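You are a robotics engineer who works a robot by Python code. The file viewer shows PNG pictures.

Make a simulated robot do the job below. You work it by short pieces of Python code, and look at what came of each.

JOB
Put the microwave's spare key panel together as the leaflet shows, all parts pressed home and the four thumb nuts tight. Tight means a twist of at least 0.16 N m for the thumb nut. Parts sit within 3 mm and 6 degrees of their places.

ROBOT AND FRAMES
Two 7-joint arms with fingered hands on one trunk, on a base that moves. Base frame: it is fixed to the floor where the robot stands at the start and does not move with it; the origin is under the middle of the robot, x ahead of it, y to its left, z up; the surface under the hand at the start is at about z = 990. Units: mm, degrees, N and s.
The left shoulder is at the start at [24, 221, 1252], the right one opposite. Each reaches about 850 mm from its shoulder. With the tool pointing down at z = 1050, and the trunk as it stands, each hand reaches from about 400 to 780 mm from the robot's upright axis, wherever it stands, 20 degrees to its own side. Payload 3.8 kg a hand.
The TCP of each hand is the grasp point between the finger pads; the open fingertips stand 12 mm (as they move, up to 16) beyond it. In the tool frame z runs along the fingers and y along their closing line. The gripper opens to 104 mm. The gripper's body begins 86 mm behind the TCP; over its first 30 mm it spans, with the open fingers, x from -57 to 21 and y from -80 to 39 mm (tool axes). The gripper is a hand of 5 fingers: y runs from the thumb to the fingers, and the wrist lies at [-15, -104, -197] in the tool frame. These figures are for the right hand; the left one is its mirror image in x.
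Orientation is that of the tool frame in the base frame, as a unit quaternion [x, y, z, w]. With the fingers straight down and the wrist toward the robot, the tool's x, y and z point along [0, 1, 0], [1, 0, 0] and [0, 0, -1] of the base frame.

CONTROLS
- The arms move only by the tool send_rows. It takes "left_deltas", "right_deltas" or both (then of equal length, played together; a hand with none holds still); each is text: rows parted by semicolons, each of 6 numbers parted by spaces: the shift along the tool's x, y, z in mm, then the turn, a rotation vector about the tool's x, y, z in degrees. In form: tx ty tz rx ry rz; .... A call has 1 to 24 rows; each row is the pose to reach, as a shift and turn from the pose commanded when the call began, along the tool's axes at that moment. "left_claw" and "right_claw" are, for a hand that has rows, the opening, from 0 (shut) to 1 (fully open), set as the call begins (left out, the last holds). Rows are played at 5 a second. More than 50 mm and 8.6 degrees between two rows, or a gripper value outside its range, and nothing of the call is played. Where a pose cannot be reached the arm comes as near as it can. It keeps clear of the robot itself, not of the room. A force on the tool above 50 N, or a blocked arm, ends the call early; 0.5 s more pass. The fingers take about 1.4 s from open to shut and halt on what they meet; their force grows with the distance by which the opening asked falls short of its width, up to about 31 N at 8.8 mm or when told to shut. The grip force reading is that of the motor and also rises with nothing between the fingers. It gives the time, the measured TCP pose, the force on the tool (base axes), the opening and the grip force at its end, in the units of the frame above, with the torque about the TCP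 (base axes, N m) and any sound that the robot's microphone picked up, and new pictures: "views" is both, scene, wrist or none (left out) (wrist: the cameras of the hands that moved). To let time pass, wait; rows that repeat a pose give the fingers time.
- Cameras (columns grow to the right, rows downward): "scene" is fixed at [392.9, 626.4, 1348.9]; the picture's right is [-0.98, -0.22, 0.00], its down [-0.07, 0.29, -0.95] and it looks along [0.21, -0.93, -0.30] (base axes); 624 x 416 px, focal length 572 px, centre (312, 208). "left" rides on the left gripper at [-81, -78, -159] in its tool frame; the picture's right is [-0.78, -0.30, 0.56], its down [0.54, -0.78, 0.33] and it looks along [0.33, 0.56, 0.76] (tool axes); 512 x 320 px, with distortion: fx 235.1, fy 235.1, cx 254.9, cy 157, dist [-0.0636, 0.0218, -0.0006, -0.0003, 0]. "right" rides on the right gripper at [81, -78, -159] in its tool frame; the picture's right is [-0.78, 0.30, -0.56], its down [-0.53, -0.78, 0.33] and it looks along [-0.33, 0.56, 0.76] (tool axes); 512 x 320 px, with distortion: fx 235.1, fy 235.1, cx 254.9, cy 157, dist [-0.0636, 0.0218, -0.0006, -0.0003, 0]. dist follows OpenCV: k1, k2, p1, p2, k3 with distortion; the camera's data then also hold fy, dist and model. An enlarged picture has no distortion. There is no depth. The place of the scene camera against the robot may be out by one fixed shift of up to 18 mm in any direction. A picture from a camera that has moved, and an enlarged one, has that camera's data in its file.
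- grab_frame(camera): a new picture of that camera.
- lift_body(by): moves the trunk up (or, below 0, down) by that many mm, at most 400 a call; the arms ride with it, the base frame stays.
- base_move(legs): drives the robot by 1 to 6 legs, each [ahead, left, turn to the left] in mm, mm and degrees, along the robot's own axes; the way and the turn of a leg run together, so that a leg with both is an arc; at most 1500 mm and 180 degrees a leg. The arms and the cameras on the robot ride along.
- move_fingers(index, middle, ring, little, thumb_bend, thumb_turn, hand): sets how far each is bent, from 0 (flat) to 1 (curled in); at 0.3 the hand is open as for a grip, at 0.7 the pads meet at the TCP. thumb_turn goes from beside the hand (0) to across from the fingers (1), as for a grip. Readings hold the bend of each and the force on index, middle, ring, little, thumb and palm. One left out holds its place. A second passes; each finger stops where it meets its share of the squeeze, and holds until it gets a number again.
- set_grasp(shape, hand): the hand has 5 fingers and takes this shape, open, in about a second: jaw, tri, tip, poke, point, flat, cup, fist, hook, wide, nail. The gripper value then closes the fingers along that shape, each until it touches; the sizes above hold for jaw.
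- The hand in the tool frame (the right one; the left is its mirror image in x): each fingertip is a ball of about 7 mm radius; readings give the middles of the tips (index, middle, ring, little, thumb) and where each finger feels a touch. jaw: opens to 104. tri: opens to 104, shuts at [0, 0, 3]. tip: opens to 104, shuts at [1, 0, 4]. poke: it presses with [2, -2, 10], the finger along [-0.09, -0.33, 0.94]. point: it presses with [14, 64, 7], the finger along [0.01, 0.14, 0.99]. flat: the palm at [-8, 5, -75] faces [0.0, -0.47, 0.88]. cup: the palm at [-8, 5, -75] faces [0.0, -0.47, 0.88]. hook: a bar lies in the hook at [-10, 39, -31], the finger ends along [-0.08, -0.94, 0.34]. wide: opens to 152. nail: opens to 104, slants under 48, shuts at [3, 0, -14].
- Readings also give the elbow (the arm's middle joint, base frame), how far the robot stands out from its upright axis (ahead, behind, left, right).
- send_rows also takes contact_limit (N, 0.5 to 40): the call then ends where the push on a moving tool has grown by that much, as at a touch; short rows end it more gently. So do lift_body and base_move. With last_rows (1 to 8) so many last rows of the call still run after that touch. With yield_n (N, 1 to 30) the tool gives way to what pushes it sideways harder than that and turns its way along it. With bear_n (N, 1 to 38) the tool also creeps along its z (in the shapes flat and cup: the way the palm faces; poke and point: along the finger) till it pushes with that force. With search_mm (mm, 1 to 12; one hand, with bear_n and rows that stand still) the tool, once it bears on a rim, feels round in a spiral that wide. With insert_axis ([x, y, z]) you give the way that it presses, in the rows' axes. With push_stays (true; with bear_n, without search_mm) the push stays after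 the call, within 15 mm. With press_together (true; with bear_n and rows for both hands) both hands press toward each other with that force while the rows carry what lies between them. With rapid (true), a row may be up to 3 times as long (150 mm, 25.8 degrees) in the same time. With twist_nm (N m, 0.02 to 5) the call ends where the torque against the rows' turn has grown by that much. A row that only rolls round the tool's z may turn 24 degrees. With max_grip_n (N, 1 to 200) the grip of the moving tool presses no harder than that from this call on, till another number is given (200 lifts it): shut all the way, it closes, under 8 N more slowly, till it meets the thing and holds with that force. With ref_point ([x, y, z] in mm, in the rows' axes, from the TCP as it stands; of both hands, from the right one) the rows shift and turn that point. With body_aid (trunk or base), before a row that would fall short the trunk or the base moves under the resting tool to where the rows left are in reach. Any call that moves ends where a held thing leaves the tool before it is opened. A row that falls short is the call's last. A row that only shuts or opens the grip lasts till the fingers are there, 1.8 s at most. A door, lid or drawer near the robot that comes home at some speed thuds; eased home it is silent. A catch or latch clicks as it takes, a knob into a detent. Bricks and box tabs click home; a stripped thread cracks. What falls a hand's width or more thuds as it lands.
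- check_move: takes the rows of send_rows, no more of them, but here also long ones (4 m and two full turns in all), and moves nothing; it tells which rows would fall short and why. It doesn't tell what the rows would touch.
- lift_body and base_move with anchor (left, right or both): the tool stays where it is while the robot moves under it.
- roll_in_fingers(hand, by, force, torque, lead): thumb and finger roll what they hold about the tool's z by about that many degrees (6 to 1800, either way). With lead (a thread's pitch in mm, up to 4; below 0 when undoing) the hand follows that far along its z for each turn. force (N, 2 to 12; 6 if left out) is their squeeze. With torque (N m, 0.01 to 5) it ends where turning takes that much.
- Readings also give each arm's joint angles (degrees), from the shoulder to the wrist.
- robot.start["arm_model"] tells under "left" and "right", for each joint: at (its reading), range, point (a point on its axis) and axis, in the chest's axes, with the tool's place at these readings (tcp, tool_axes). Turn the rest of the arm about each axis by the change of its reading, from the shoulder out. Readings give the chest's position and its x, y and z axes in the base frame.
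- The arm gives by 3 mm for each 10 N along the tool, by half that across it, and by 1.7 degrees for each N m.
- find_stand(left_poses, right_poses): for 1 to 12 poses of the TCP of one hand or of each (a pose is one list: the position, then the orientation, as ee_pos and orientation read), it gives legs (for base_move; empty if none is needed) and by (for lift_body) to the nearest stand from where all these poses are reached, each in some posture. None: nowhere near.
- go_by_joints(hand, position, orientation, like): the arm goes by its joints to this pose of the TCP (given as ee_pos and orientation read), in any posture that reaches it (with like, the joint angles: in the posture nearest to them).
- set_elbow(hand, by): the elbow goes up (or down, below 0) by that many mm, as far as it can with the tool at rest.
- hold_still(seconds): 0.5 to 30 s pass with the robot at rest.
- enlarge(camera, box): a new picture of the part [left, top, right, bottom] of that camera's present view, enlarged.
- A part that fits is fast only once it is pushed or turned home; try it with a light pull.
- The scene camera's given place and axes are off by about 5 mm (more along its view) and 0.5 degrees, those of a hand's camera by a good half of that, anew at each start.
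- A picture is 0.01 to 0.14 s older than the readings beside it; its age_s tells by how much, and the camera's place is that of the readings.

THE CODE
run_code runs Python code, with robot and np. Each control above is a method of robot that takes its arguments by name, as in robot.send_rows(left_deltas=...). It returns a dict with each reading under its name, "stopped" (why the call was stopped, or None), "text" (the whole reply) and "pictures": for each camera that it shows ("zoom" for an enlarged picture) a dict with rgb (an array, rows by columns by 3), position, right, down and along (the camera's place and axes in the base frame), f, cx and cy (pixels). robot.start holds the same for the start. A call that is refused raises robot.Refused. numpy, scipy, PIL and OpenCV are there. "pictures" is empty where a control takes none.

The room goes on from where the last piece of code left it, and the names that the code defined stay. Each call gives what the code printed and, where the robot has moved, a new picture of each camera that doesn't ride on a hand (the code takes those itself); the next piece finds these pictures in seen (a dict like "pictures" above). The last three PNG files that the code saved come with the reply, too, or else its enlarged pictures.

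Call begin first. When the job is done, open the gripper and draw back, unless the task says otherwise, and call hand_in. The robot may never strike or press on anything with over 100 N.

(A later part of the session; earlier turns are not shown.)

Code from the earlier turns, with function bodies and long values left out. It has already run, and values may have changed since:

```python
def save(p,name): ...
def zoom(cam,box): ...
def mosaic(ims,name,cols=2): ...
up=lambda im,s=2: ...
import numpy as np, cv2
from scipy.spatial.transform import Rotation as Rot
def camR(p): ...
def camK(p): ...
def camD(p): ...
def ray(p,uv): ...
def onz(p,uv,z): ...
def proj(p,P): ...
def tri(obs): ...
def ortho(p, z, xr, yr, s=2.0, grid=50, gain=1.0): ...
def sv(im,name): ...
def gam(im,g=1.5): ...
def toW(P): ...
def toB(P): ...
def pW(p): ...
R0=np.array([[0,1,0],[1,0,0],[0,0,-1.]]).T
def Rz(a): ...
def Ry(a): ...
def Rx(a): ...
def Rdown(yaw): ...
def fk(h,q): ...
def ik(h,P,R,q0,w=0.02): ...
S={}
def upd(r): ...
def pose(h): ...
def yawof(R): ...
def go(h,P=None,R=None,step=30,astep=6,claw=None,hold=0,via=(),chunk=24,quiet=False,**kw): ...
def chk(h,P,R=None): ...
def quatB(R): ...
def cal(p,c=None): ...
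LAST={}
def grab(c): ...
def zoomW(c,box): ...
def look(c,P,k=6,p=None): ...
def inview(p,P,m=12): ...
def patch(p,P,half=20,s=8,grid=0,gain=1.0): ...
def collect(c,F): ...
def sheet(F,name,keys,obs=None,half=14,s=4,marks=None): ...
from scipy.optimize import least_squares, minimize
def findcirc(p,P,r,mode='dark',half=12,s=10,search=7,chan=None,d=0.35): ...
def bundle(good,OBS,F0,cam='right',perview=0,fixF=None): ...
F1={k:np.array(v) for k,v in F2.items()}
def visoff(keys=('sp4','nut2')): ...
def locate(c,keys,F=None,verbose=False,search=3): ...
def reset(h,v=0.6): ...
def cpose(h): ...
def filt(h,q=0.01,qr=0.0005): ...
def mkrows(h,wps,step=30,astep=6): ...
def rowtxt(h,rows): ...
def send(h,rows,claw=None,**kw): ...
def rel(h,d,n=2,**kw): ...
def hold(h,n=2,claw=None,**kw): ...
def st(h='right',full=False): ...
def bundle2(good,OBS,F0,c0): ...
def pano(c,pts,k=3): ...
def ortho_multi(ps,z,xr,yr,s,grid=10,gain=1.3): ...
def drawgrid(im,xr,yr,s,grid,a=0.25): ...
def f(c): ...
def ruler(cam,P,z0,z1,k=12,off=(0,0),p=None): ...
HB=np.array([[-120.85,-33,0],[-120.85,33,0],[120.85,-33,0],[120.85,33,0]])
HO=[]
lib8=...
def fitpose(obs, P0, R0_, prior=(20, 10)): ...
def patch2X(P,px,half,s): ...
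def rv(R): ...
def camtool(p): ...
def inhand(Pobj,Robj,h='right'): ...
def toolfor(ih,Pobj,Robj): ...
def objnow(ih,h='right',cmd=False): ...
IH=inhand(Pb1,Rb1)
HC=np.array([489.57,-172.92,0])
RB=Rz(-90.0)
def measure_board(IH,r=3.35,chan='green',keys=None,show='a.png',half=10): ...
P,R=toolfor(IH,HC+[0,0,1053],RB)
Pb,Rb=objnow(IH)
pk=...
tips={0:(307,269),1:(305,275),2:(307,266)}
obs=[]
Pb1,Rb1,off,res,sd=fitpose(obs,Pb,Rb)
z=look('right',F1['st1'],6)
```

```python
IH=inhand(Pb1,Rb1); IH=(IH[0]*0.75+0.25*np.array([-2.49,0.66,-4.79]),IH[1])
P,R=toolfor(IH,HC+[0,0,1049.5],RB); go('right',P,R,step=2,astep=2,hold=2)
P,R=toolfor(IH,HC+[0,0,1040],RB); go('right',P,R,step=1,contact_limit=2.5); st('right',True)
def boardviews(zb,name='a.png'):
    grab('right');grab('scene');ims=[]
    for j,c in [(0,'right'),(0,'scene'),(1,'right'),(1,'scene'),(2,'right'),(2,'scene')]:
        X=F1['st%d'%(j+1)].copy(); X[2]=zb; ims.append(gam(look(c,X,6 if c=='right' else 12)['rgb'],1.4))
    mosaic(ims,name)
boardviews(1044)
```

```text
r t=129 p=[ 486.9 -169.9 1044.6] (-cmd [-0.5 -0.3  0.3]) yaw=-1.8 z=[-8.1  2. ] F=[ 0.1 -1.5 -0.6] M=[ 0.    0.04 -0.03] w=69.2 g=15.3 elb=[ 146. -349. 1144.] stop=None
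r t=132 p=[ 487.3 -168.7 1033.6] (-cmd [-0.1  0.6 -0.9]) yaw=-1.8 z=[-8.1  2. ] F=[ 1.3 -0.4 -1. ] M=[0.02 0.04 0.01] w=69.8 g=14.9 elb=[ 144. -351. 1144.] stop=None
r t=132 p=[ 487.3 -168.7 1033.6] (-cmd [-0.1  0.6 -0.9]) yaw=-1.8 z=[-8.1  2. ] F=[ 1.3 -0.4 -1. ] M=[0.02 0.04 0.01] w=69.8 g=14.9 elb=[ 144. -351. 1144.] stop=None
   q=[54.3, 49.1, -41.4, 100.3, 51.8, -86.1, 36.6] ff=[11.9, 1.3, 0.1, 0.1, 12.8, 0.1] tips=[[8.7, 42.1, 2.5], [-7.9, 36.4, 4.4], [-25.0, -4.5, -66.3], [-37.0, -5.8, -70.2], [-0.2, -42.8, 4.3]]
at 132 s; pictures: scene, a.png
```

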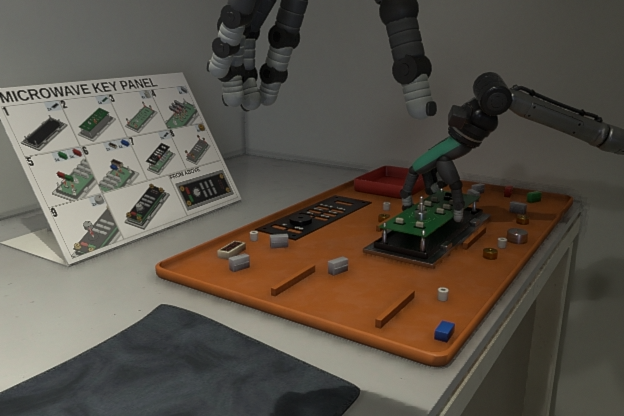

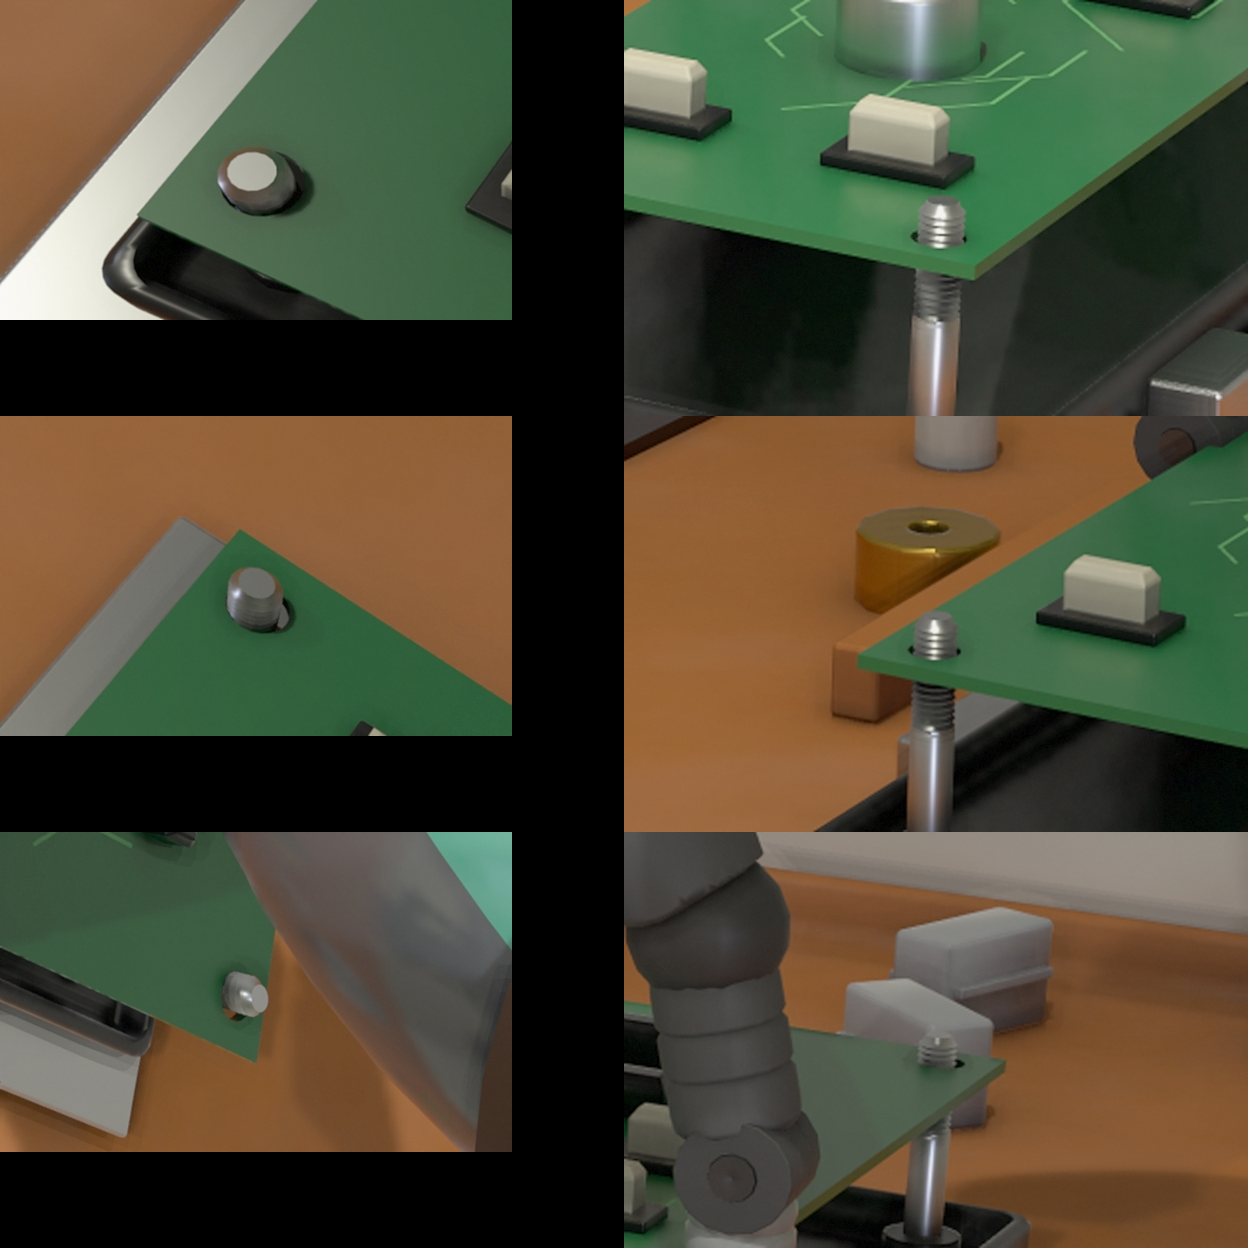

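```python
p,R=cpose('right')
go('right',p+[0,0,-8],None,step=1,contact_limit=2.5); st('right',True)
hold('right',3,max_grip_n=4); st('right',True)
for c in (0.70,0.76,0.82):
    hold('right',3,claw=c); st('right')
grab('scene'); sv(up(gam(look('scene',(490,-173,1020),3)['rgb'],1.4)),'a.png')
```

```text
r t=134 p=[ 486.4 -168.3 1026.3] (-cmd [-0.9  0.9 -0.2]) yaw=-2.0 z=[-8.1  2.2] F=[-1.  -1.1  0.1] M=[ 0.01 -0.03 -0.03] w=69.5 g=14.8 elb=[ 143. -351. 1137.] stop=None
r t=134 p=[ 486.4 -168.3 1026.3] (-cmd [-0.9  0.9 -0.2]) yaw=-2.0 z=[-8.1  2.2] F=[-1.  -1.1  0.1] M=[ 0.01 -0.03 -0.03] w=69.5 g=14.8 elb=[ 143. -351. 1137.] stop=None
   q=[53.5, 49.0, -41.7, 100.1, 51.2, -85.2, 36.8] ff=[14.1, 1.1, 0.1, 0.0, 13.3, 0.0] tips=[[8.3, 40.9, 3.6], [-9.3, 36.0, 3.7], [-25.0, -4.5, -66.3], [-37.0, -5.8, -70.2], [-0.9, -43.3, 4.0]]
r t=135 p=[ 488.3 -169.4 1026.4] (-cmd [ 0.9 -0.2 -0. ]) yaw=-2.1 z=[-8.   2.2] F=[-0.4 -0.4  1.1] M=[ 0.    0.04 -0.04] w=73.1 g=4.1 elb=[ 143. -352. 1140.] stop=None
   q=[53.6, 48.9, -41.7, 100.1, 51.1, -85.3, 36.9] ff=[20.5, 1.0, 0.0, 0.0, 3.5, 0.0] tips=[[8.5, 40.8, 4.3], [-9.7, 39.2, 4.4], [-25.4, -4.3, -65.1], [-37.0, -5.8, -70.2], [0.0, -46.5, 2.8]]
r t=136 p=[ 488.8 -169.3 1026.6] (-cmd [ 1.2 -0.1  0.1]) yaw=-2.1 z=[-8.   2.2] F=[1.7 0.9 1.5] M=[ 0.02 -0.   -0.03] w=73.0 g=0.1 elb=[ 143. -352. 1140.] stop=None
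r t=137 p=[ 486.3 -169.2 1028.9] (-cmd [-1.3  0.   2.4]) yaw=-2.0 z=[-8.2  2.1] F=[-1.7 -0.   3.5] M=[-0.02  0.14 -0.06] w=73.6 g=0.1 elb=[ 143. -352. 1140.] stop=None
r t=139 p=[ 483.8 -166.6 1033.1] (-cmd [-3.8  2.6  6.6]) yaw=-2.5 z=[-8.5  1.9] F=[-6.2  1.3 11.3] M=[-0.13  0.51 -0.28] w=86.5 g=0.1 elb=[ 145. -350. 1142.] stop=None
at 139 s; pictures: scene, a.png
```

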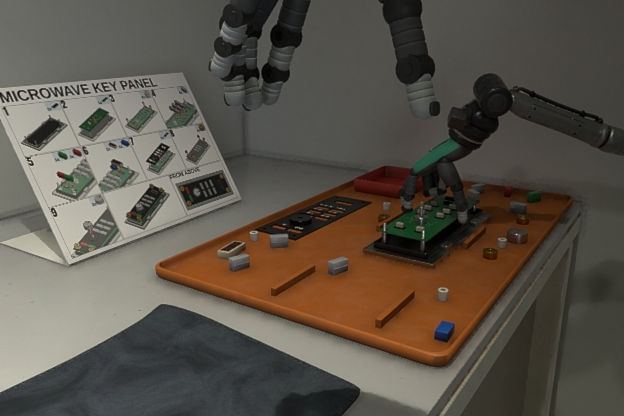

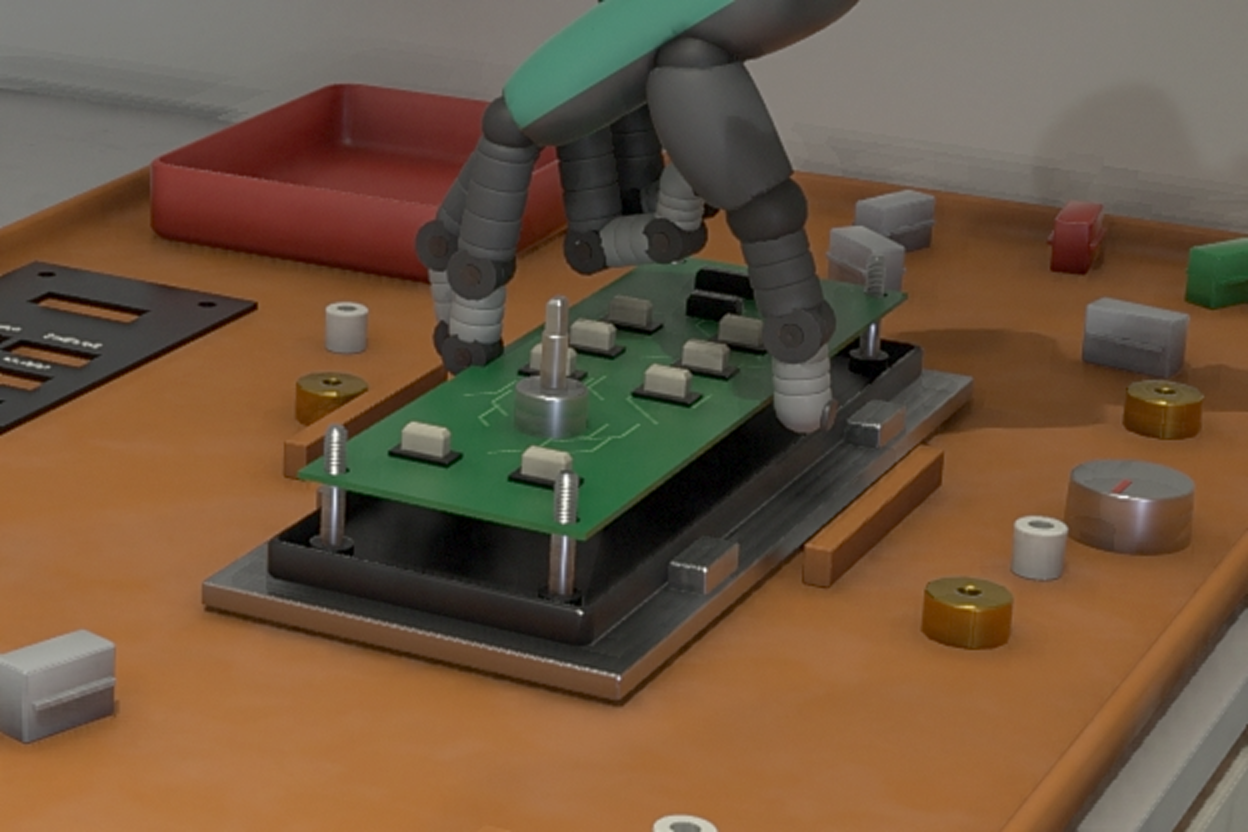

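```python
p,R=cpose('right')
go('right',p+[0,0,9],None,step=2,hold=1); st('right',True)
hold('right',4,claw=0.97); st('right',True)
grab('scene'); sv(up(gam(look('scene',(490,-173,1020),3)['rgb'],1.4)),'a.png')
sv(up(grab('right')['rgb']),'b.png')
```

```text
r t=141 p=[ 488.4 -168.9 1035.6] (-cmd [0.7 0.4 0.1]) yaw=-2.1 z=[-7.9  2. ] F=[ 0.  -0.9  0.7] M=[ 0.01 -0.02  0.01] w=85.9 g=0.1 elb=[ 143. -351. 1144.] stop=None
r t=141 p=[ 488.4 -168.9 1035.6] (-cmd [0.7 0.4 0.1]) yaw=-2.1 z=[-7.9  2. ] F=[ 0.  -0.9  0.7] M=[ 0.01 -0.02  0.01] w=85.9 g=0.1 elb=[ 143. -351. 1144.] stop=None
   q=[54.5, 48.8, -41.4, 100.2, 51.4, -86.4, 36.9] ff=[0.0, 0.0, 0.0, 0.0, 0.0, 0.0] tips=[[9.3, 50.1, 3.8], [-9.1, 50.2, 3.3], [-24.8, -7.7, -55.7], [-36.8, -8.2, -61.4], [0.0, -50.3, 2.6]]
r t=142 p=[ 488.2 -168.9 1035.7] (-cmd [0.4 0.2 0.2]) yaw=-2.1 z=[-7.9  2. ] F=[-0.2  0.2 -0.7] M=[-0.01  0.01 -0.01] w=97.8 g=0.0 elb=[ 143. -351. 1144.] stop=None
   q=[54.5, 48.8, -41.4, 100.2, 51.3, -86.4, 36.9] ff=[0.0, 0.0, 0.1, 0.0, 0.0, 0.0] tips=[[9.0, 54.9, 3.9], [-8.2, 57.5, 3.4], [-24.8, -7.7, -55.7], [-36.8, -8.2, -61.4], [-0.2, -57.8, 1.9]]
at 142 s; pictures: scene, a.png, b.png
```

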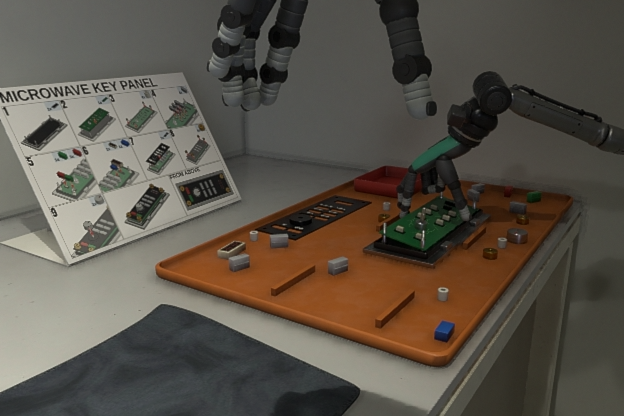

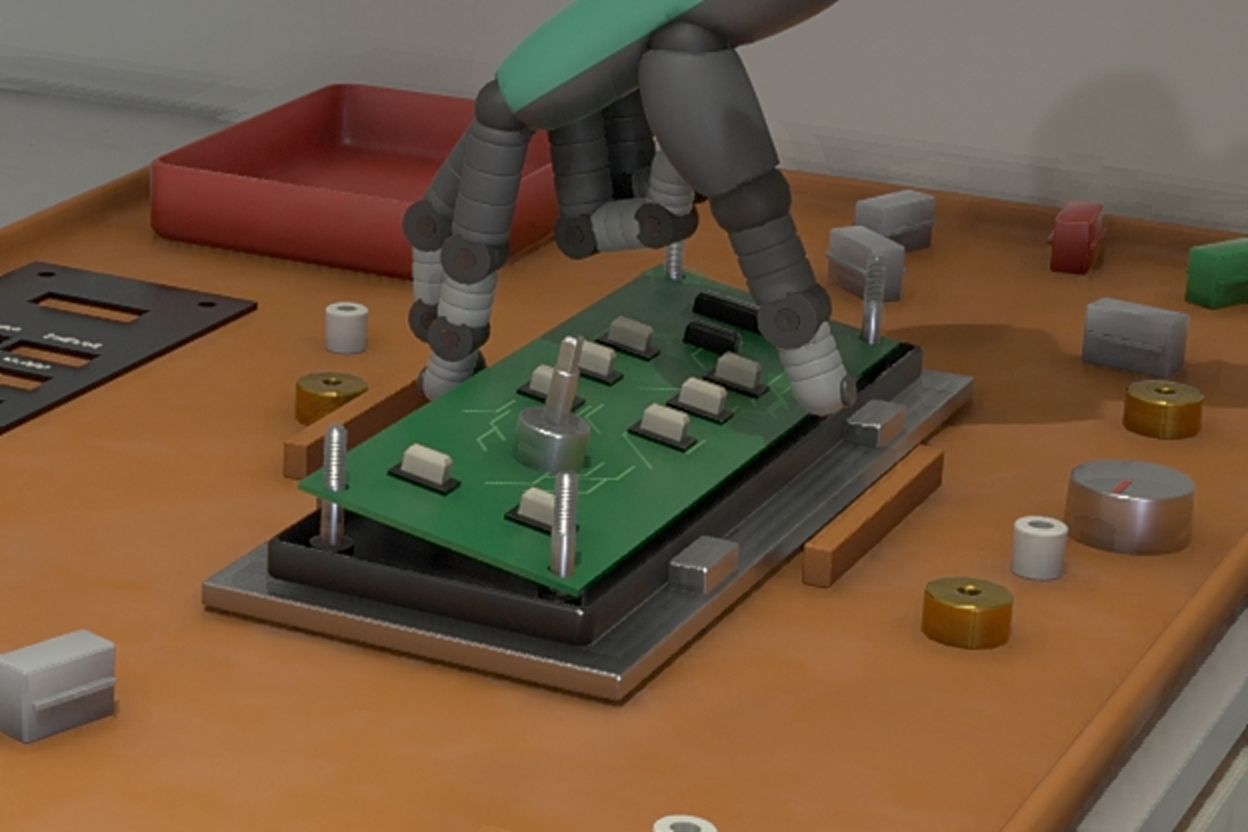

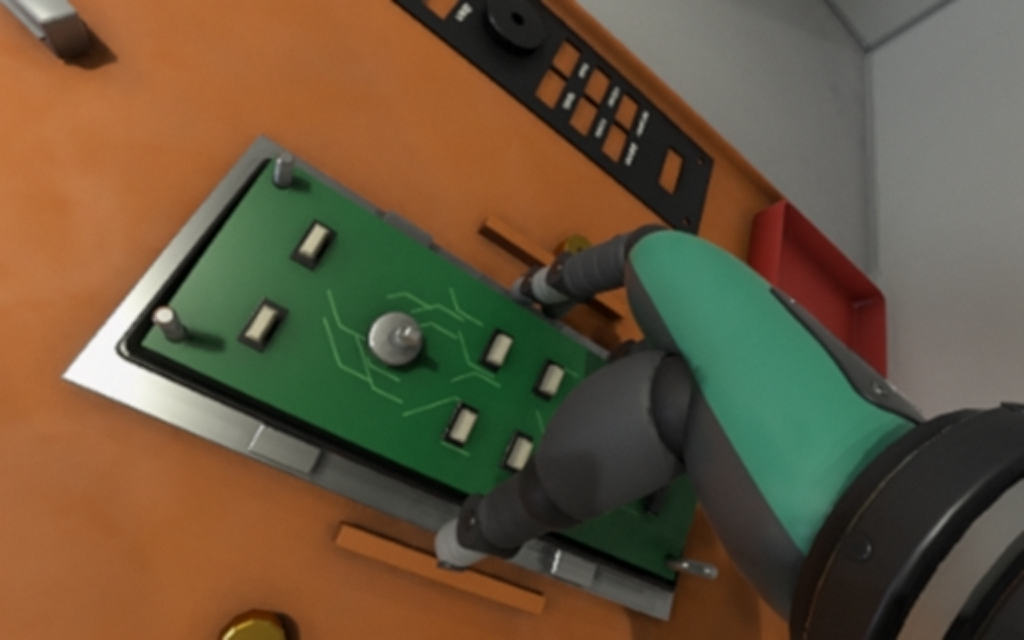

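```python
p,R=cpose('right')
go('right',p+[2,0,15],None,step=5,claw=1.0,contact_limit=4)
go('right',(495,-173,1100),0,step=15)
upd(robot.set_grasp(shape='poke',hand='right')); st('right',True)
def pokeat(X,yaw,z):  # TCP for the poking tip over X
    R=Rdown(yaw); t=R@np.array([2,-2,10.]); return np.array([X[0],X[1],z])-t
go('right',pokeat((523,-173.5),0,1045),0,step=15,hold=1)
grab('scene'); sv(up(gam(look('scene',(510,-173,1040),3)['rgb'],1.4)),'a.png')
```

```text
r t=143 p=[ 490.7 -168.5 1050.8] (-cmd [0.7 0.5 0.2]) yaw=-2.0 z=[-7.8  1.9] F=[-0.2 -0.6  0.1] M=[ 0.    0.02 -0.02] w=100.5 g=0.0 elb=[ 151. -347. 1146.] stop=None
r t=144 p=[ 495.7 -174.6 1101.6] (-cmd [ 0.6 -1.3  1.4]) yaw=0.0 z=[ 0.1 -0.3] F=[0.8 0.2 1.4] M=[ 0.01  0.01 -0.03] w=100.5 g=0.0 elb=[ 146. -361. 1158.] stop=None
r t=146 p=[ 495.  -174.3 1100.3] (-cmd [-0.1 -1.1  0.1]) yaw=0.0 z=[ 0.1 -0.3] F=[-0.3 -0.2 -0.6] M=[-0.01 -0.03 -0.02] w=0.0 g=0.0 elb=[ 146. -361. 1158.] stop=None
   q=[58.0, 50.8, -38.5, 105.0, 50.5, -87.2, 35.2] ff=[0.1, 0.1, 0.1, 0.0, 0.0, 0.0] tips=[[1.7, 3.5, 4.1], [-8.5, -3.8, -45.2], [-25.2, -6.2, -52.5], [-38.5, -8.1, -57.2], [10.0, 0.7, -38.7]]
r t=148 p=[ 524.4 -176.4 1055.4] (-cmd [-0.5 -0.8  0.3]) yaw=0.1 z=[-0.2 -0.3] F=[ 0.3  0.2 -0.4] M=[-0.02  0.02 -0.01] w=0.0 g=0.1 elb=[ 151. -350. 1145.] stop=None
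at 148 s; pictures: scene, a.png
```

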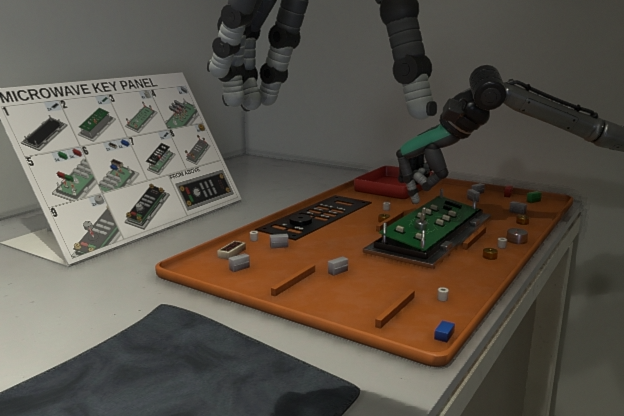

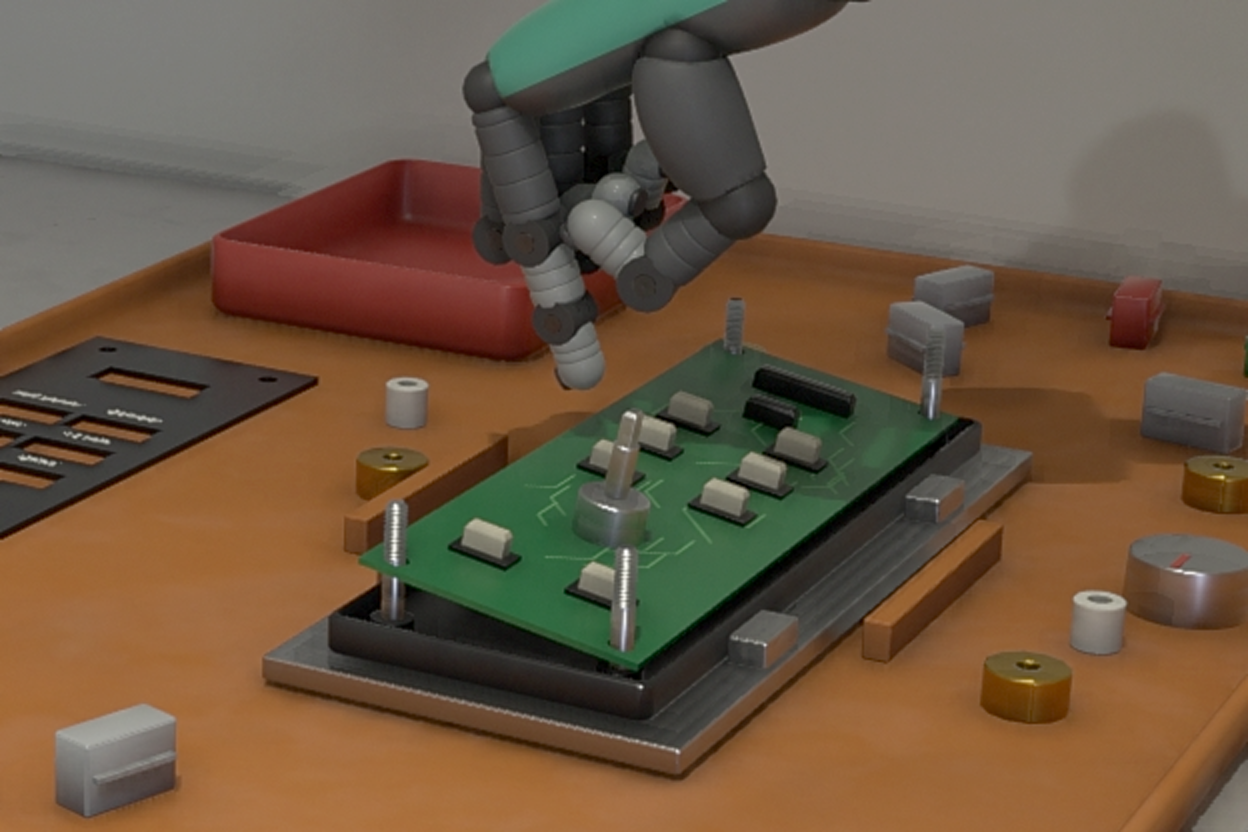

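```python
def pokeat(X,yaw,z):
    R=Rdown(yaw); t=R@np.array([1.7,3.0,11.]); return np.array([X[0],X[1],z])-t
go('right',pokeat((522,-173.5),0,1035),0,step=5,hold=1)
go('right',pokeat((522,-173.5),0,1011),0,step=1.1,contact_limit=8); st('right',True)
grab('scene'); sv(up(gam(look('scene',(500,-173,1025),3)['rgb'],1.4)),'a.png')
```

```text
r t=149 p=[ 518.4 -174.5 1046.2] (-cmd [-0.5  0.6  0.2]) yaw=0.1 z=[-0.  -0.3] F=[-0.5 -0.1  0.2] M=[ 0.04 -0.01  0.  ] w=0.0 g=0.0 elb=[ 146. -352. 1144.] stop=None
r t=154 p=[ 518.8 -174.4 1026. ] (-cmd [-0.2  0.8  4. ]) yaw=-0.1 z=[0.4 0.3] F=[0.6 0.4 6.3] M=[ 0.05 -0.02  0.01] w=0.0 g=0.0 elb=[ 139. -355. 1133.] stop=None
r t=154 p=[ 518.8 -174.4 1026. ] (-cmd [-0.2  0.8  4. ]) yaw=-0.1 z=[0.4 0.3] F=[0.6 0.4 6.3] M=[ 0.05 -0.02  0.01] w=0.0 g=0.0 elb=[ 139. -355. 1133.] stop=None
   q=[53.0, 49.6, -42.7, 99.3, 46.1, -76.4, 34.9] ff=[6.5, 0.1, 0.0, 0.0, 0.0, 0.1] tips=[[2.1, 0.2, 3.5], [-7.7, -4.0, -47.1], [-25.4, -7.6, -55.7], [-37.1, -7.6, -62.9], [5.6, -3.1, -41.1]]
at 154 s; pictures: scene, a.png
```

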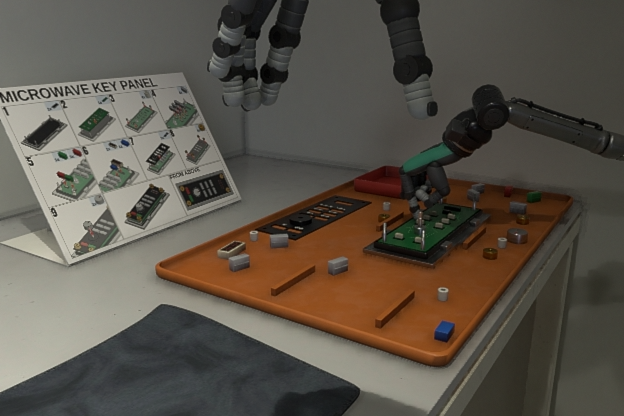

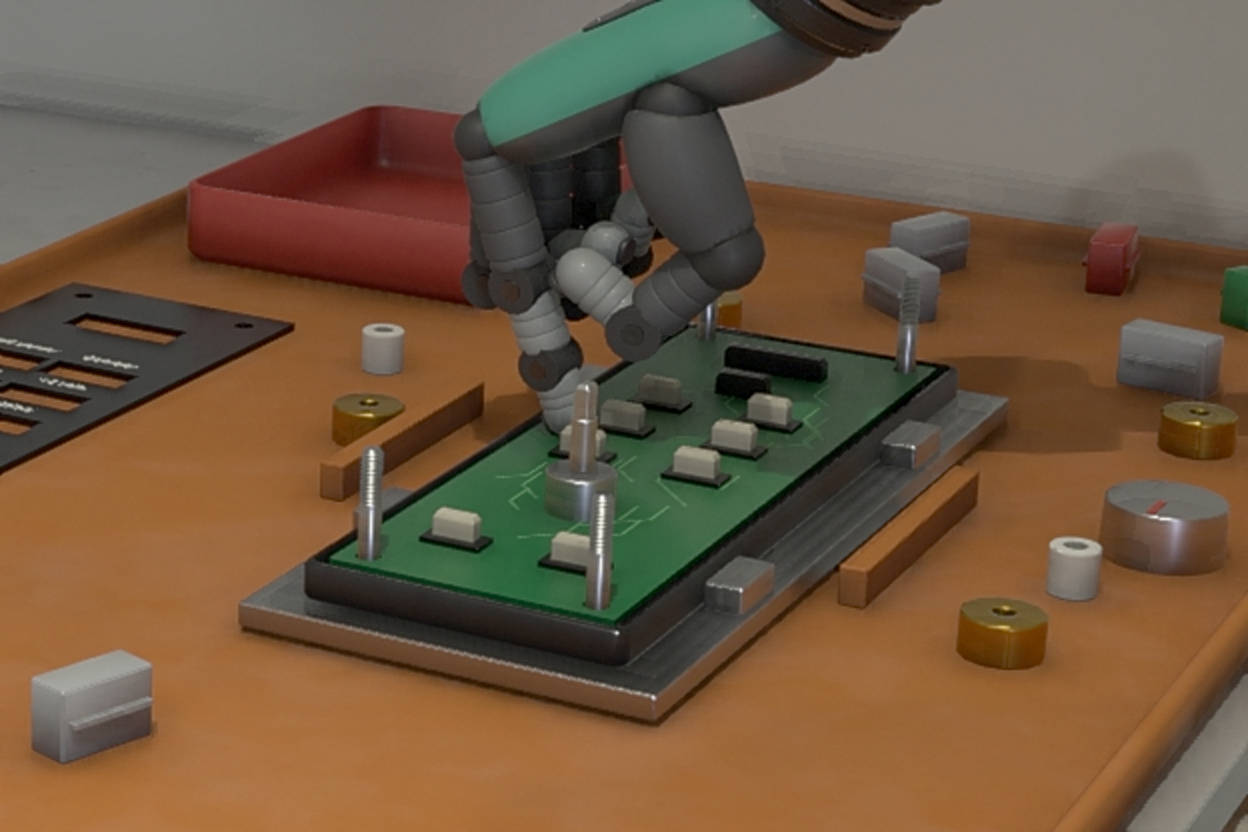

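```python
go('right',pokeat((522,-173.5),0,1035),0,step=8)
go('right',pokeat((491,-173.5),0,1035),0,step=15)
go('right',pokeat((491,-173.5),0,1019),0,step=5,contact_limit=4)
go('right',pokeat((491,-173.5),0,1006),0,step=1.0,contact_limit=14); st('right',True)
go('right',pokeat((491,-173.5),0,1080),0,step=15)
grab('scene')
mosaic([ruler('scene',F1['st%d'%j],1008,1022,14) for j in (1,2,3,4)],'a.png')
```

```text
r t=155 p=[ 518.9 -175.9 1045. ] (-cmd [-0.1 -0.6 -0.9]) yaw=-0.1 z=[-0.1  0.2] F=[-0.4  0.9 -0.3] M=[-0.03 -0.01 -0.02] w=0.0 g=0.0 elb=[ 145. -349. 1141.] stop=None
r t=156 p=[ 487.4 -173.9 1046. ] (-cmd [-0.5  1.1  0. ]) yaw=0.1 z=[0.1 0.1] F=[ 0.2 -0.7 -0.7] M=[ 0.    0.02 -0.02] w=0.0 g=0.1 elb=[ 124. -367. 1143.] stop=None
r t=157 p=[ 487.9 -175.4 1029.3] (-cmd [-0.1 -0.1 -0.6]) yaw=0.1 z=[-0.   0.2] F=[ 0.2 -0.2 -0.7] M=[ 0.02 -0.02  0.  ] w=0.0 g=0.1 elb=[ 122. -365. 1137.] stop=None
r t=160 p=[ 490.1 -175.1 1024.5] (-cmd [2.1 0.1 7.5]) yaw=0.0 z=[0.6 0.1] F=[ 1.8 -1.3 12.8] M=[ 0.05 -0.05  0.  ] w=0.0 g=0.1 elb=[ 122. -370. 1134.] stop=None
r t=160 p=[ 490.1 -175.1 1024.5] (-cmd [2.1 0.1 7.5]) yaw=0.0 z=[0.6 0.1] F=[ 1.8 -1.3 12.8] M=[ 0.05 -0.05  0.  ] w=0.0 g=0.1 elb=[ 122. -370. 1134.] stop=None
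   q=[48.9, 53.9, -40.9, 106.9, 46.2, -76.9, 38.2] ff=[13.3, 0.0, 0.0, 0.1, 0.0, 0.1] tips=[[2.2, -0.4, 3.5], [-7.7, -4.0, -47.1], [-25.4, -7.6, -55.7], [-37.1, -7.6, -62.9], [5.6, -3.1, -41.1]]
r t=162 p=[ 487.2 -174.8 1091.3] (-cmd [-0.6  0.4  0.3]) yaw=-0.1 z=[-0.1  0.1] F=[0.4 0.9 0.3] M=[ 0.01  0.   -0.02] w=0.0 g=0.2 elb=[ 135. -363. 1158.] stop=None
at 162 s; pictures: scene, a.png
```

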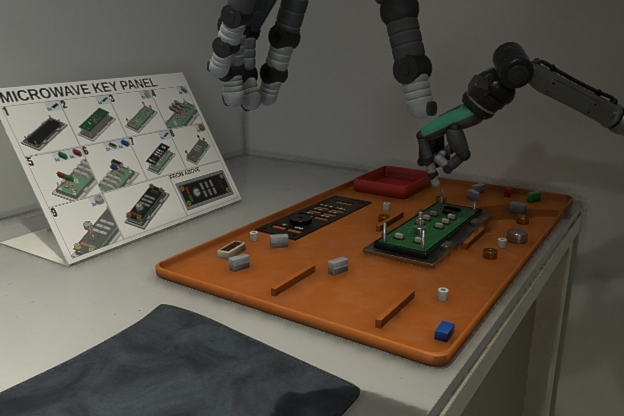

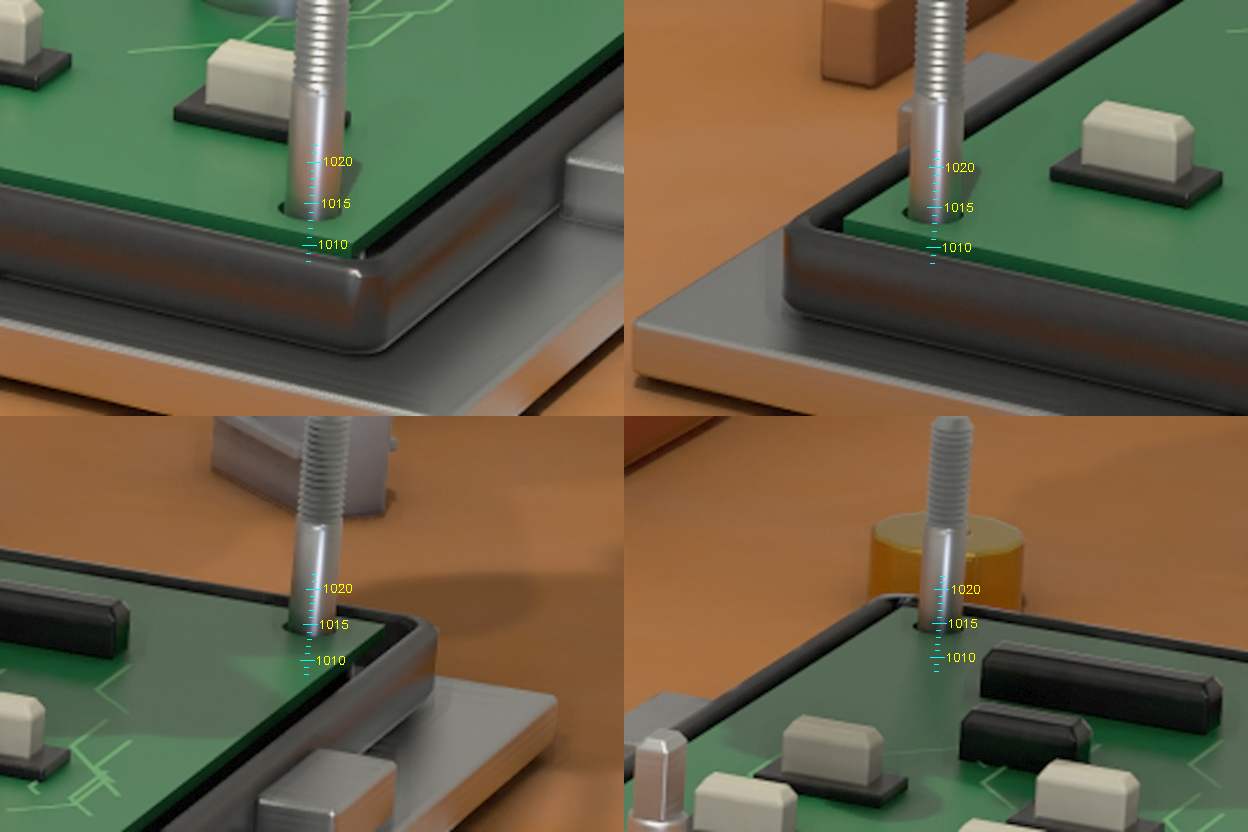

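```python
upd(robot.set_grasp(shape='tip',hand='right'))
def views(X,name='a.png',kr=4,ks=8,extra=()):
    grab('right');grab('scene')
    zr=look('right',X,kr); zs=look('scene',X,ks)
    a=cv2.resize(gam(zr['rgb'],1.4),(624,390),interpolation=cv2.INTER_CUBIC)
    mosaic([a,gam(zs['rgb'],1.5)]+list(extra),name); return zr,zs
X=F1['sp4']
go('right',(X[0],X[1],1070),0,claw=0.30,step=30,hold=1)
go('right',(X[0],X[1],1025),0,step=15,hold=1)
go('right',(X[0],X[1],1008.3),0,step=3,contact_limit=4,hold=1); st('right',True)
zr,zs=views(X)
Y,rr,sc,uv=findcirc(zr,X,3.4,'dark',chan='blue',search=4); p,R=pose('right'); print(Y,rr,sc,R.T@(Y-p))
```

```text
r t=164 p=[ 367.9 -179.7 1070.5] (-cmd [-1.7  1.2  0.4]) yaw=-0.1 z=[-0.1  0.1] F=[-0.9 -0.1  0.2] M=[-0.01  0.03  0.  ] w=32.0 g=0.1 elb=[  40. -425. 1200.] stop=None
r t=166 p=[ 369.6 -181.6 1023.9] (-cmd [-0.3 -0.3 -0.9]) yaw=-0.1 z=[-0.1  0.1] F=[ 1.3 -0.5 -0.5] M=[ 0.01  0.04 -0.01] w=32.5 g=0.0 elb=[  30. -422. 1195.] stop=None
r t=167 p=[ 370.1 -179.1 1008.9] (-cmd [0.1 1.7 0.5]) yaw=-0.1 z=[-0.1  0.1] F=[ 0.6  0.  -0.1] M=[0.01 0.   0.01] w=32.5 g=0.1 elb=[  28. -424. 1191.] stop=None
r t=167 p=[ 370.1 -179.1 1008.9] (-cmd [0.1 1.7 0.5]) yaw=-0.1 z=[-0.1  0.1] F=[ 0.6  0.  -0.1] M=[0.01 0.   0.01] w=32.5 g=0.1 elb=[  28. -424. 1191.] stop=None
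   q=[31.7, 76.9, -35.0, 132.7, 49.0, -70.2, 53.3] ff=[0.0, 0.1, 0.0, 0.0, 0.0, 0.0] tips=[[0.8, 22.5, 3.4], [-8.9, -3.6, -46.5], [-24.9, -7.5, -55.2], [-37.1, -8.6, -61.5], [0.3, -23.6, 2.9]]
[ 369.82 -181.   1008.43] 3.430420754930631 6.566656531965651 [-1.86 -0.29  0.47]
at 167 s; pictures: scene, a.png
```

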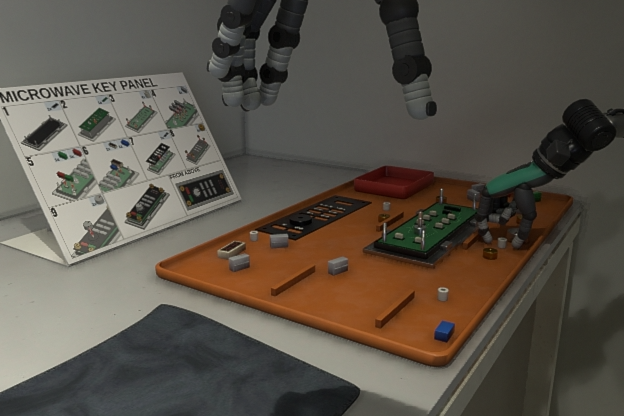

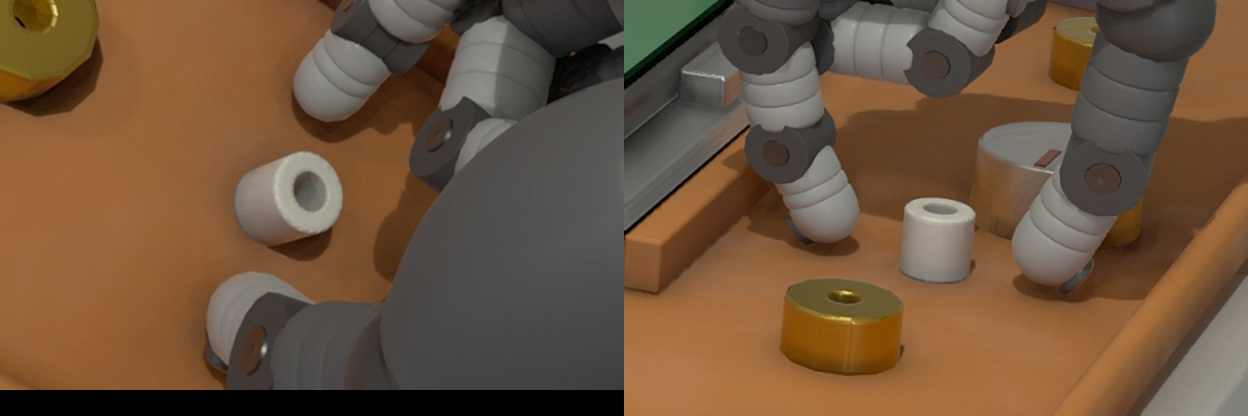

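```python
def circ_in_tool(X,r,mode='dark',chan='blue',search=4,k=6):
    grab('right'); z=look('right',X,k); Y,rr,sc,uv=findcirc(z,X,r,mode,chan=chan,search=search)
    p,R=pose('right'); return R.T@(Y-p),Y,rr,sc,z
def tipmid():
    t=np.array(S['right_fingertips']); return (t[0]+t[4])/2
def settle(meas,tolx=0.8,toly=1.5,want=(0.4,0),n=6,zt=None,tolz=1.3):
    for i in range(n):
        t=meas(); e=t[:2]-np.array(want); p,R=pose('right')
        ez=0 if zt is None else p[2]-zt
        print('   settle',e.round(2),round(ez,1))
        if abs(e[0])<tolx and abs(e[1])<toly and abs(ez)<tolz: return True
        if i==n-1: break
        pc,Rc=cpose('right'); d=Rc@np.array([e[0],e[1],0])*0.35
        send('right',[(pc+d+[0,0,1.5],Rc),(pc+d,Rc),(pc+d,Rc)],contact_limit=5)
    return False
go('right',(X[0],X[1]-0.4,1008.0),0,quiet=True)
settle(lambda:circ_in_tool(X,3.4)[0],zt=1008)
hold('right',6,claw=0.0,max_grip_n=7); st('right',True)
print(circ_in_tool(X,3.4)[:4])
go('right',(X[0],X[1],1030),0,step=6); go('right',(X[0],X[1],1070),0,step=15,hold=1); st('right',True)
p,R=pose('right'); zr,zs=views(p+[0,0,-5],kr=6,ks=10)
```

```text
settle [-1.4  -1.65] -0.2
   settle [ 1.87 -2.17] 1.0
   settle [-0.79  0.01] 0.1
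r t=172 p=[ 370.  -181.3 1008. ] (-cmd [ 0.7 -0.  -0.1]) yaw=-0.1 z=[-0.1  0.1] F=[ 0.1 -0.4 -0.2] M=[-0.04 -0.03  0.03] w=10.0 g=7.1 elb=[  28. -426. 1195.] stop=None
   q=[31.3, 77.5, -34.9, 132.9, 49.1, -69.7, 53.5] ff=[6.4, 0.0, 0.0, 0.1, 6.5, 0.0] tips=[[1.2, 10.4, 4.0], [-8.7, -3.1, -56.6], [-25.3, -4.6, -64.5], [-36.2, -7.4, -70.2], [0.5, -13.9, 2.9]]
(array([-0.13, -2.24, -0.42]), array([ 367.74, -181.45, 1008.43]), np.float64(3.475746302935349), np.float64(5.711771217953026))
r t=173 p=[ 370.4 -181.5 1029.8] (-cmd [ 0.3 -0.3 -0.2]) yaw=-0.1 z=[0. 0.] F=[-0.3 -0.9  0.1] M=[-0.02 -0.02  0.  ] w=10.0 g=7.3 elb=[  32. -426. 1194.] stop=None
r t=174 p=[ 369.3 -181.7 1070.8] (-cmd [-0.6 -0.5  0.7]) yaw=-0.1 z=[-0.1  0.1] F=[ 0.1  0.5 -0.4] M=[-0.04  0.03 -0.03] w=10.0 g=7.1 elb=[  36. -424. 1202.] stop=None
r t=174 p=[ 369.3 -181.7 1070.8] (-cmd [-0.6 -0.5  0.7]) yaw=-0.1 z=[-0.1  0.1] F=[ 0.1  0.5 -0.4] M=[-0.04  0.03 -0.03] w=10.0 g=7.1 elb=[  36. -424. 1202.] stop=None
   q=[38.6, 76.5, -29.8, 133.6, 58.5, -78.3, 50.2] ff=[6.4, 0.1, 0.1, 0.0, 6.5, 0.0] tips=[[1.2, 10.4, 4.0], [-9.5, -2.2, -59.1], [-24.4, -5.2, -65.1], [-37.1, -6.0, -71.0], [0.5, -13.9, 2.9]]
at 174 s; pictures: scene, a.png
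```

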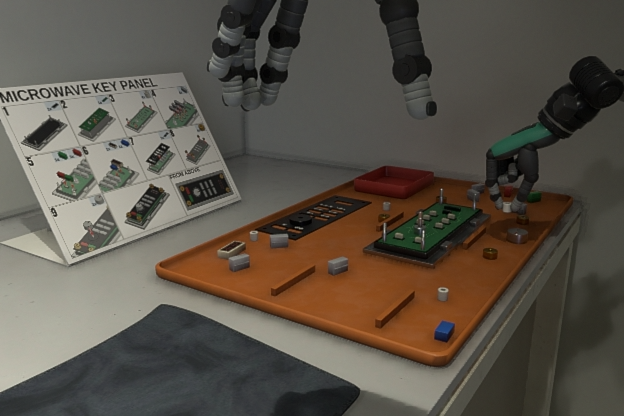

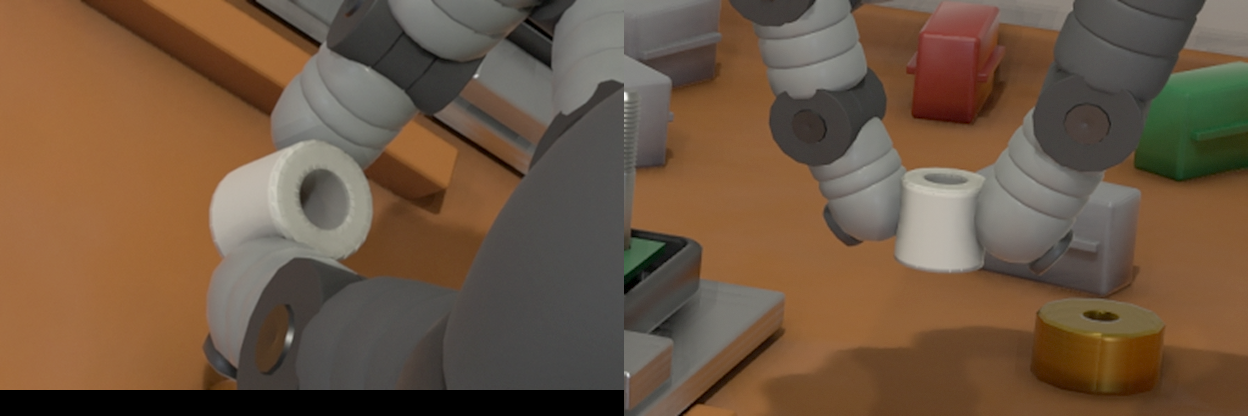

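```python
lib9=r'''
def circ3(r,z,n=40):
    a=np.linspace(0,2*np.pi,n+1); return np.c_[r*np.cos(a),r*np.sin(a),np.full(n+1,z)]
def boxm(l,w,z0,z1):
    c=np.array([[l/2,w/2],[l/2,-w/2],[-l/2,-w/2],[-l/2,w/2],[l/2,w/2]])
    return [np.c_[c,np.full(5,z0)],np.c_[c,np.full(5,z1)]]+[np.array([[x,y,z0],[x,y,z1]]) for x,y in c[:4]]
def overlay(z,items,scale=1.0,g=1.4):
    im=gam(z['rgb'],g)
    if scale!=1: im=cv2.resize(im,None,fx=scale,fy=scale,interpolation=cv2.INTER_CUBIC)
    im=np.ascontiguousarray(im); ov=im.copy()
    for model,P,R,col in items:
        for pl in model:
            uv=(proj(z,np.array(P)+pl@np.array(R).T)+0.5)*scale-0.5
            cv2.polylines(ov,[np.round(uv*16).astype(np.int32)],False,col,1,cv2.LINE_AA,4)
    return cv2.addWeighted(im,0.35,ov,0.65,0)
def show2(X,items,name='a.png',kr=6,ks=12,cams=('right','scene'),ret=False):
    ims=[];zs=[]
    for c in cams:
        grab(c); z=look(c,X,ks if c=='scene' else kr); zs.append(z)
        ims.append(overlay(z,items,1.0 if c=='scene' else 624/512))
    if ret: return ims,zs
    mosaic(ims,name); return zs
I3=np.eye(3); CY=(0,255,255); YE=(255,255,0); MG=(255,0,255)
M_SP=[circ3(3.4,0),circ3(7,-0.7),circ3(7,-13.3)]
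M_STUD=[circ3(2,0),circ3(3,-1.5)]
'''
open('lib9.py','w').write(lib9); exec(lib9)
def spacer_ih(zt):
    p,R=pose('right'); X=p+R@np.array([0,-1,zt])
    t,Y,rr,sc,z=circ_in_tool(X,3.4,search=4); print('   in hand',t,round(rr,2),round(sc,1)); return t
t=spacer_ih(-0.42)
T=F1['st4']
IH=(t,R0.T)
P,R=toolfor(IH,T+[0,0,14+12],I3); go('right',P,R,step=30,hold=1)
P,R=toolfor(IH,T+[0,0,14+3],I3); go('right',P,R,step=4,hold=1)
t=spacer_ih(-0.42); IH=(t,R0.T); Po,Ro=objnow(IH); print(Po-T)
show2(Po+[0,0,-10],[(M_SP,Po,Ro,CY),(M_STUD,T,I3,YE)],ks=14);
```

```text
in hand [ 0.94 -2.29 -0.42] 3.45 6.2
r t=176 p=[ 523.8 -293.3 1073. ] (-cmd [-0.8  1.   1.6]) yaw=-0.1 z=[0. 0.] F=[ 0.3 -1.  -0.6] M=[-0.02 -0.02 -0.02] w=10.0 g=7.6 elb=[ 116. -382. 1166.] stop=None
r t=177 p=[ 525.3 -296.4 1062.6] (-cmd [ 0.3 -1.3  0.6]) yaw=-0.1 z=[-0.1  0.1] F=[ 0.8 -0.3 -0.8] M=[0.   0.   0.01] w=10.0 g=7.6 elb=[ 117. -383. 1165.] stop=None
   in hand [ 0.79 -2.26 -0.42] 3.43 5.7
[ 0.43 -1.88 17.81]
at 177 s; pictures: scene, a.png
```

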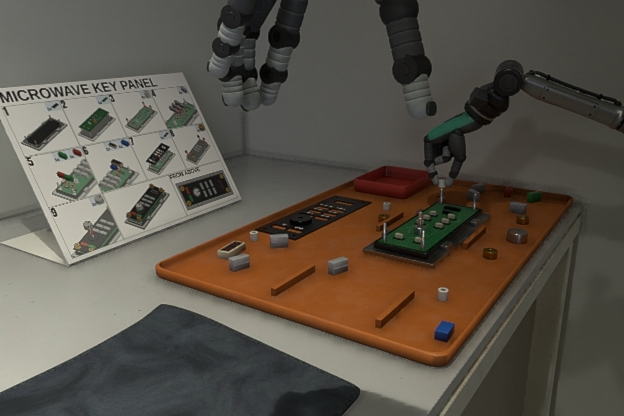

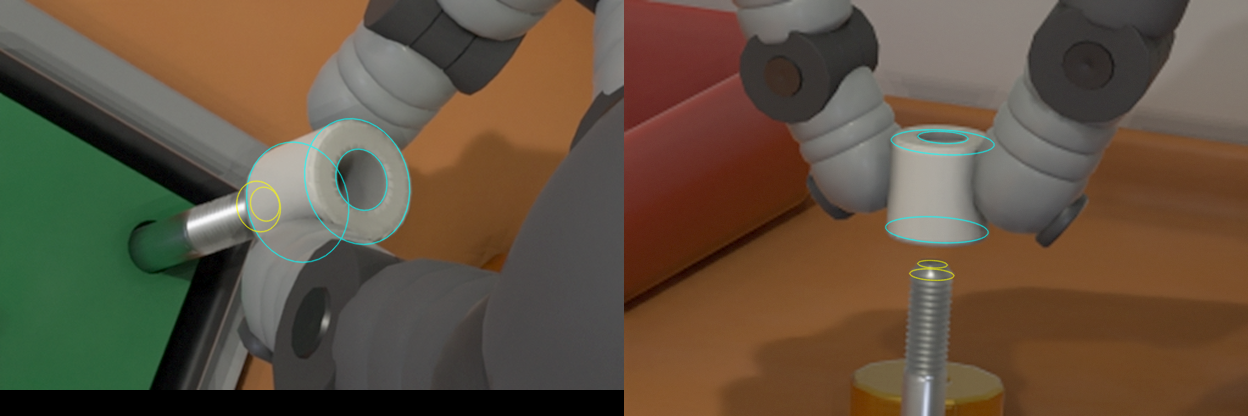

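```python
P,R=toolfor(IH,T+[0,0,14-8],I3); r=go('right',P,R,step=0.8,contact_limit=3); st('right',True)
Po,Ro=objnow(IH); print(Po-T)
show2(Po+[0,0,-10],[(M_SP,Po,Ro,CY),(M_STUD,T,I3,YE)],ks=14);
```

```text
r t=180 p=[ 524.3 -294.2 1050.8] (-cmd [-0.4  0.3  0. ]) yaw=-0.1 z=[-0.1  0.1] F=[-0.4  0.4  1.2] M=[0.01 0.03 0.  ] w=10.0 g=6.5 elb=[ 112. -380. 1161.] stop=None
r t=180 p=[ 524.3 -294.2 1050.8] (-cmd [-0.4  0.3  0. ]) yaw=-0.1 z=[-0.1  0.1] F=[-0.4  0.4  1.2] M=[0.01 0.03 0.  ] w=10.0 g=6.5 elb=[ 112. -380. 1161.] stop=None
   q=[51.8, 58.0, -34.8, 90.0, 57.2, -72.4, 18.3] ff=[6.3, 0.1, 0.0, 0.0, 6.4, 0.0] tips=[[1.2, 10.4, 4.0], [-9.5, -2.2, -59.1], [-24.9, -3.9, -64.4], [-37.1, -6.0, -71.0], [0.5, -13.9, 2.9]]
[-0.51  0.33  6.01]
at 181 s; pictures: scene, a.png
```

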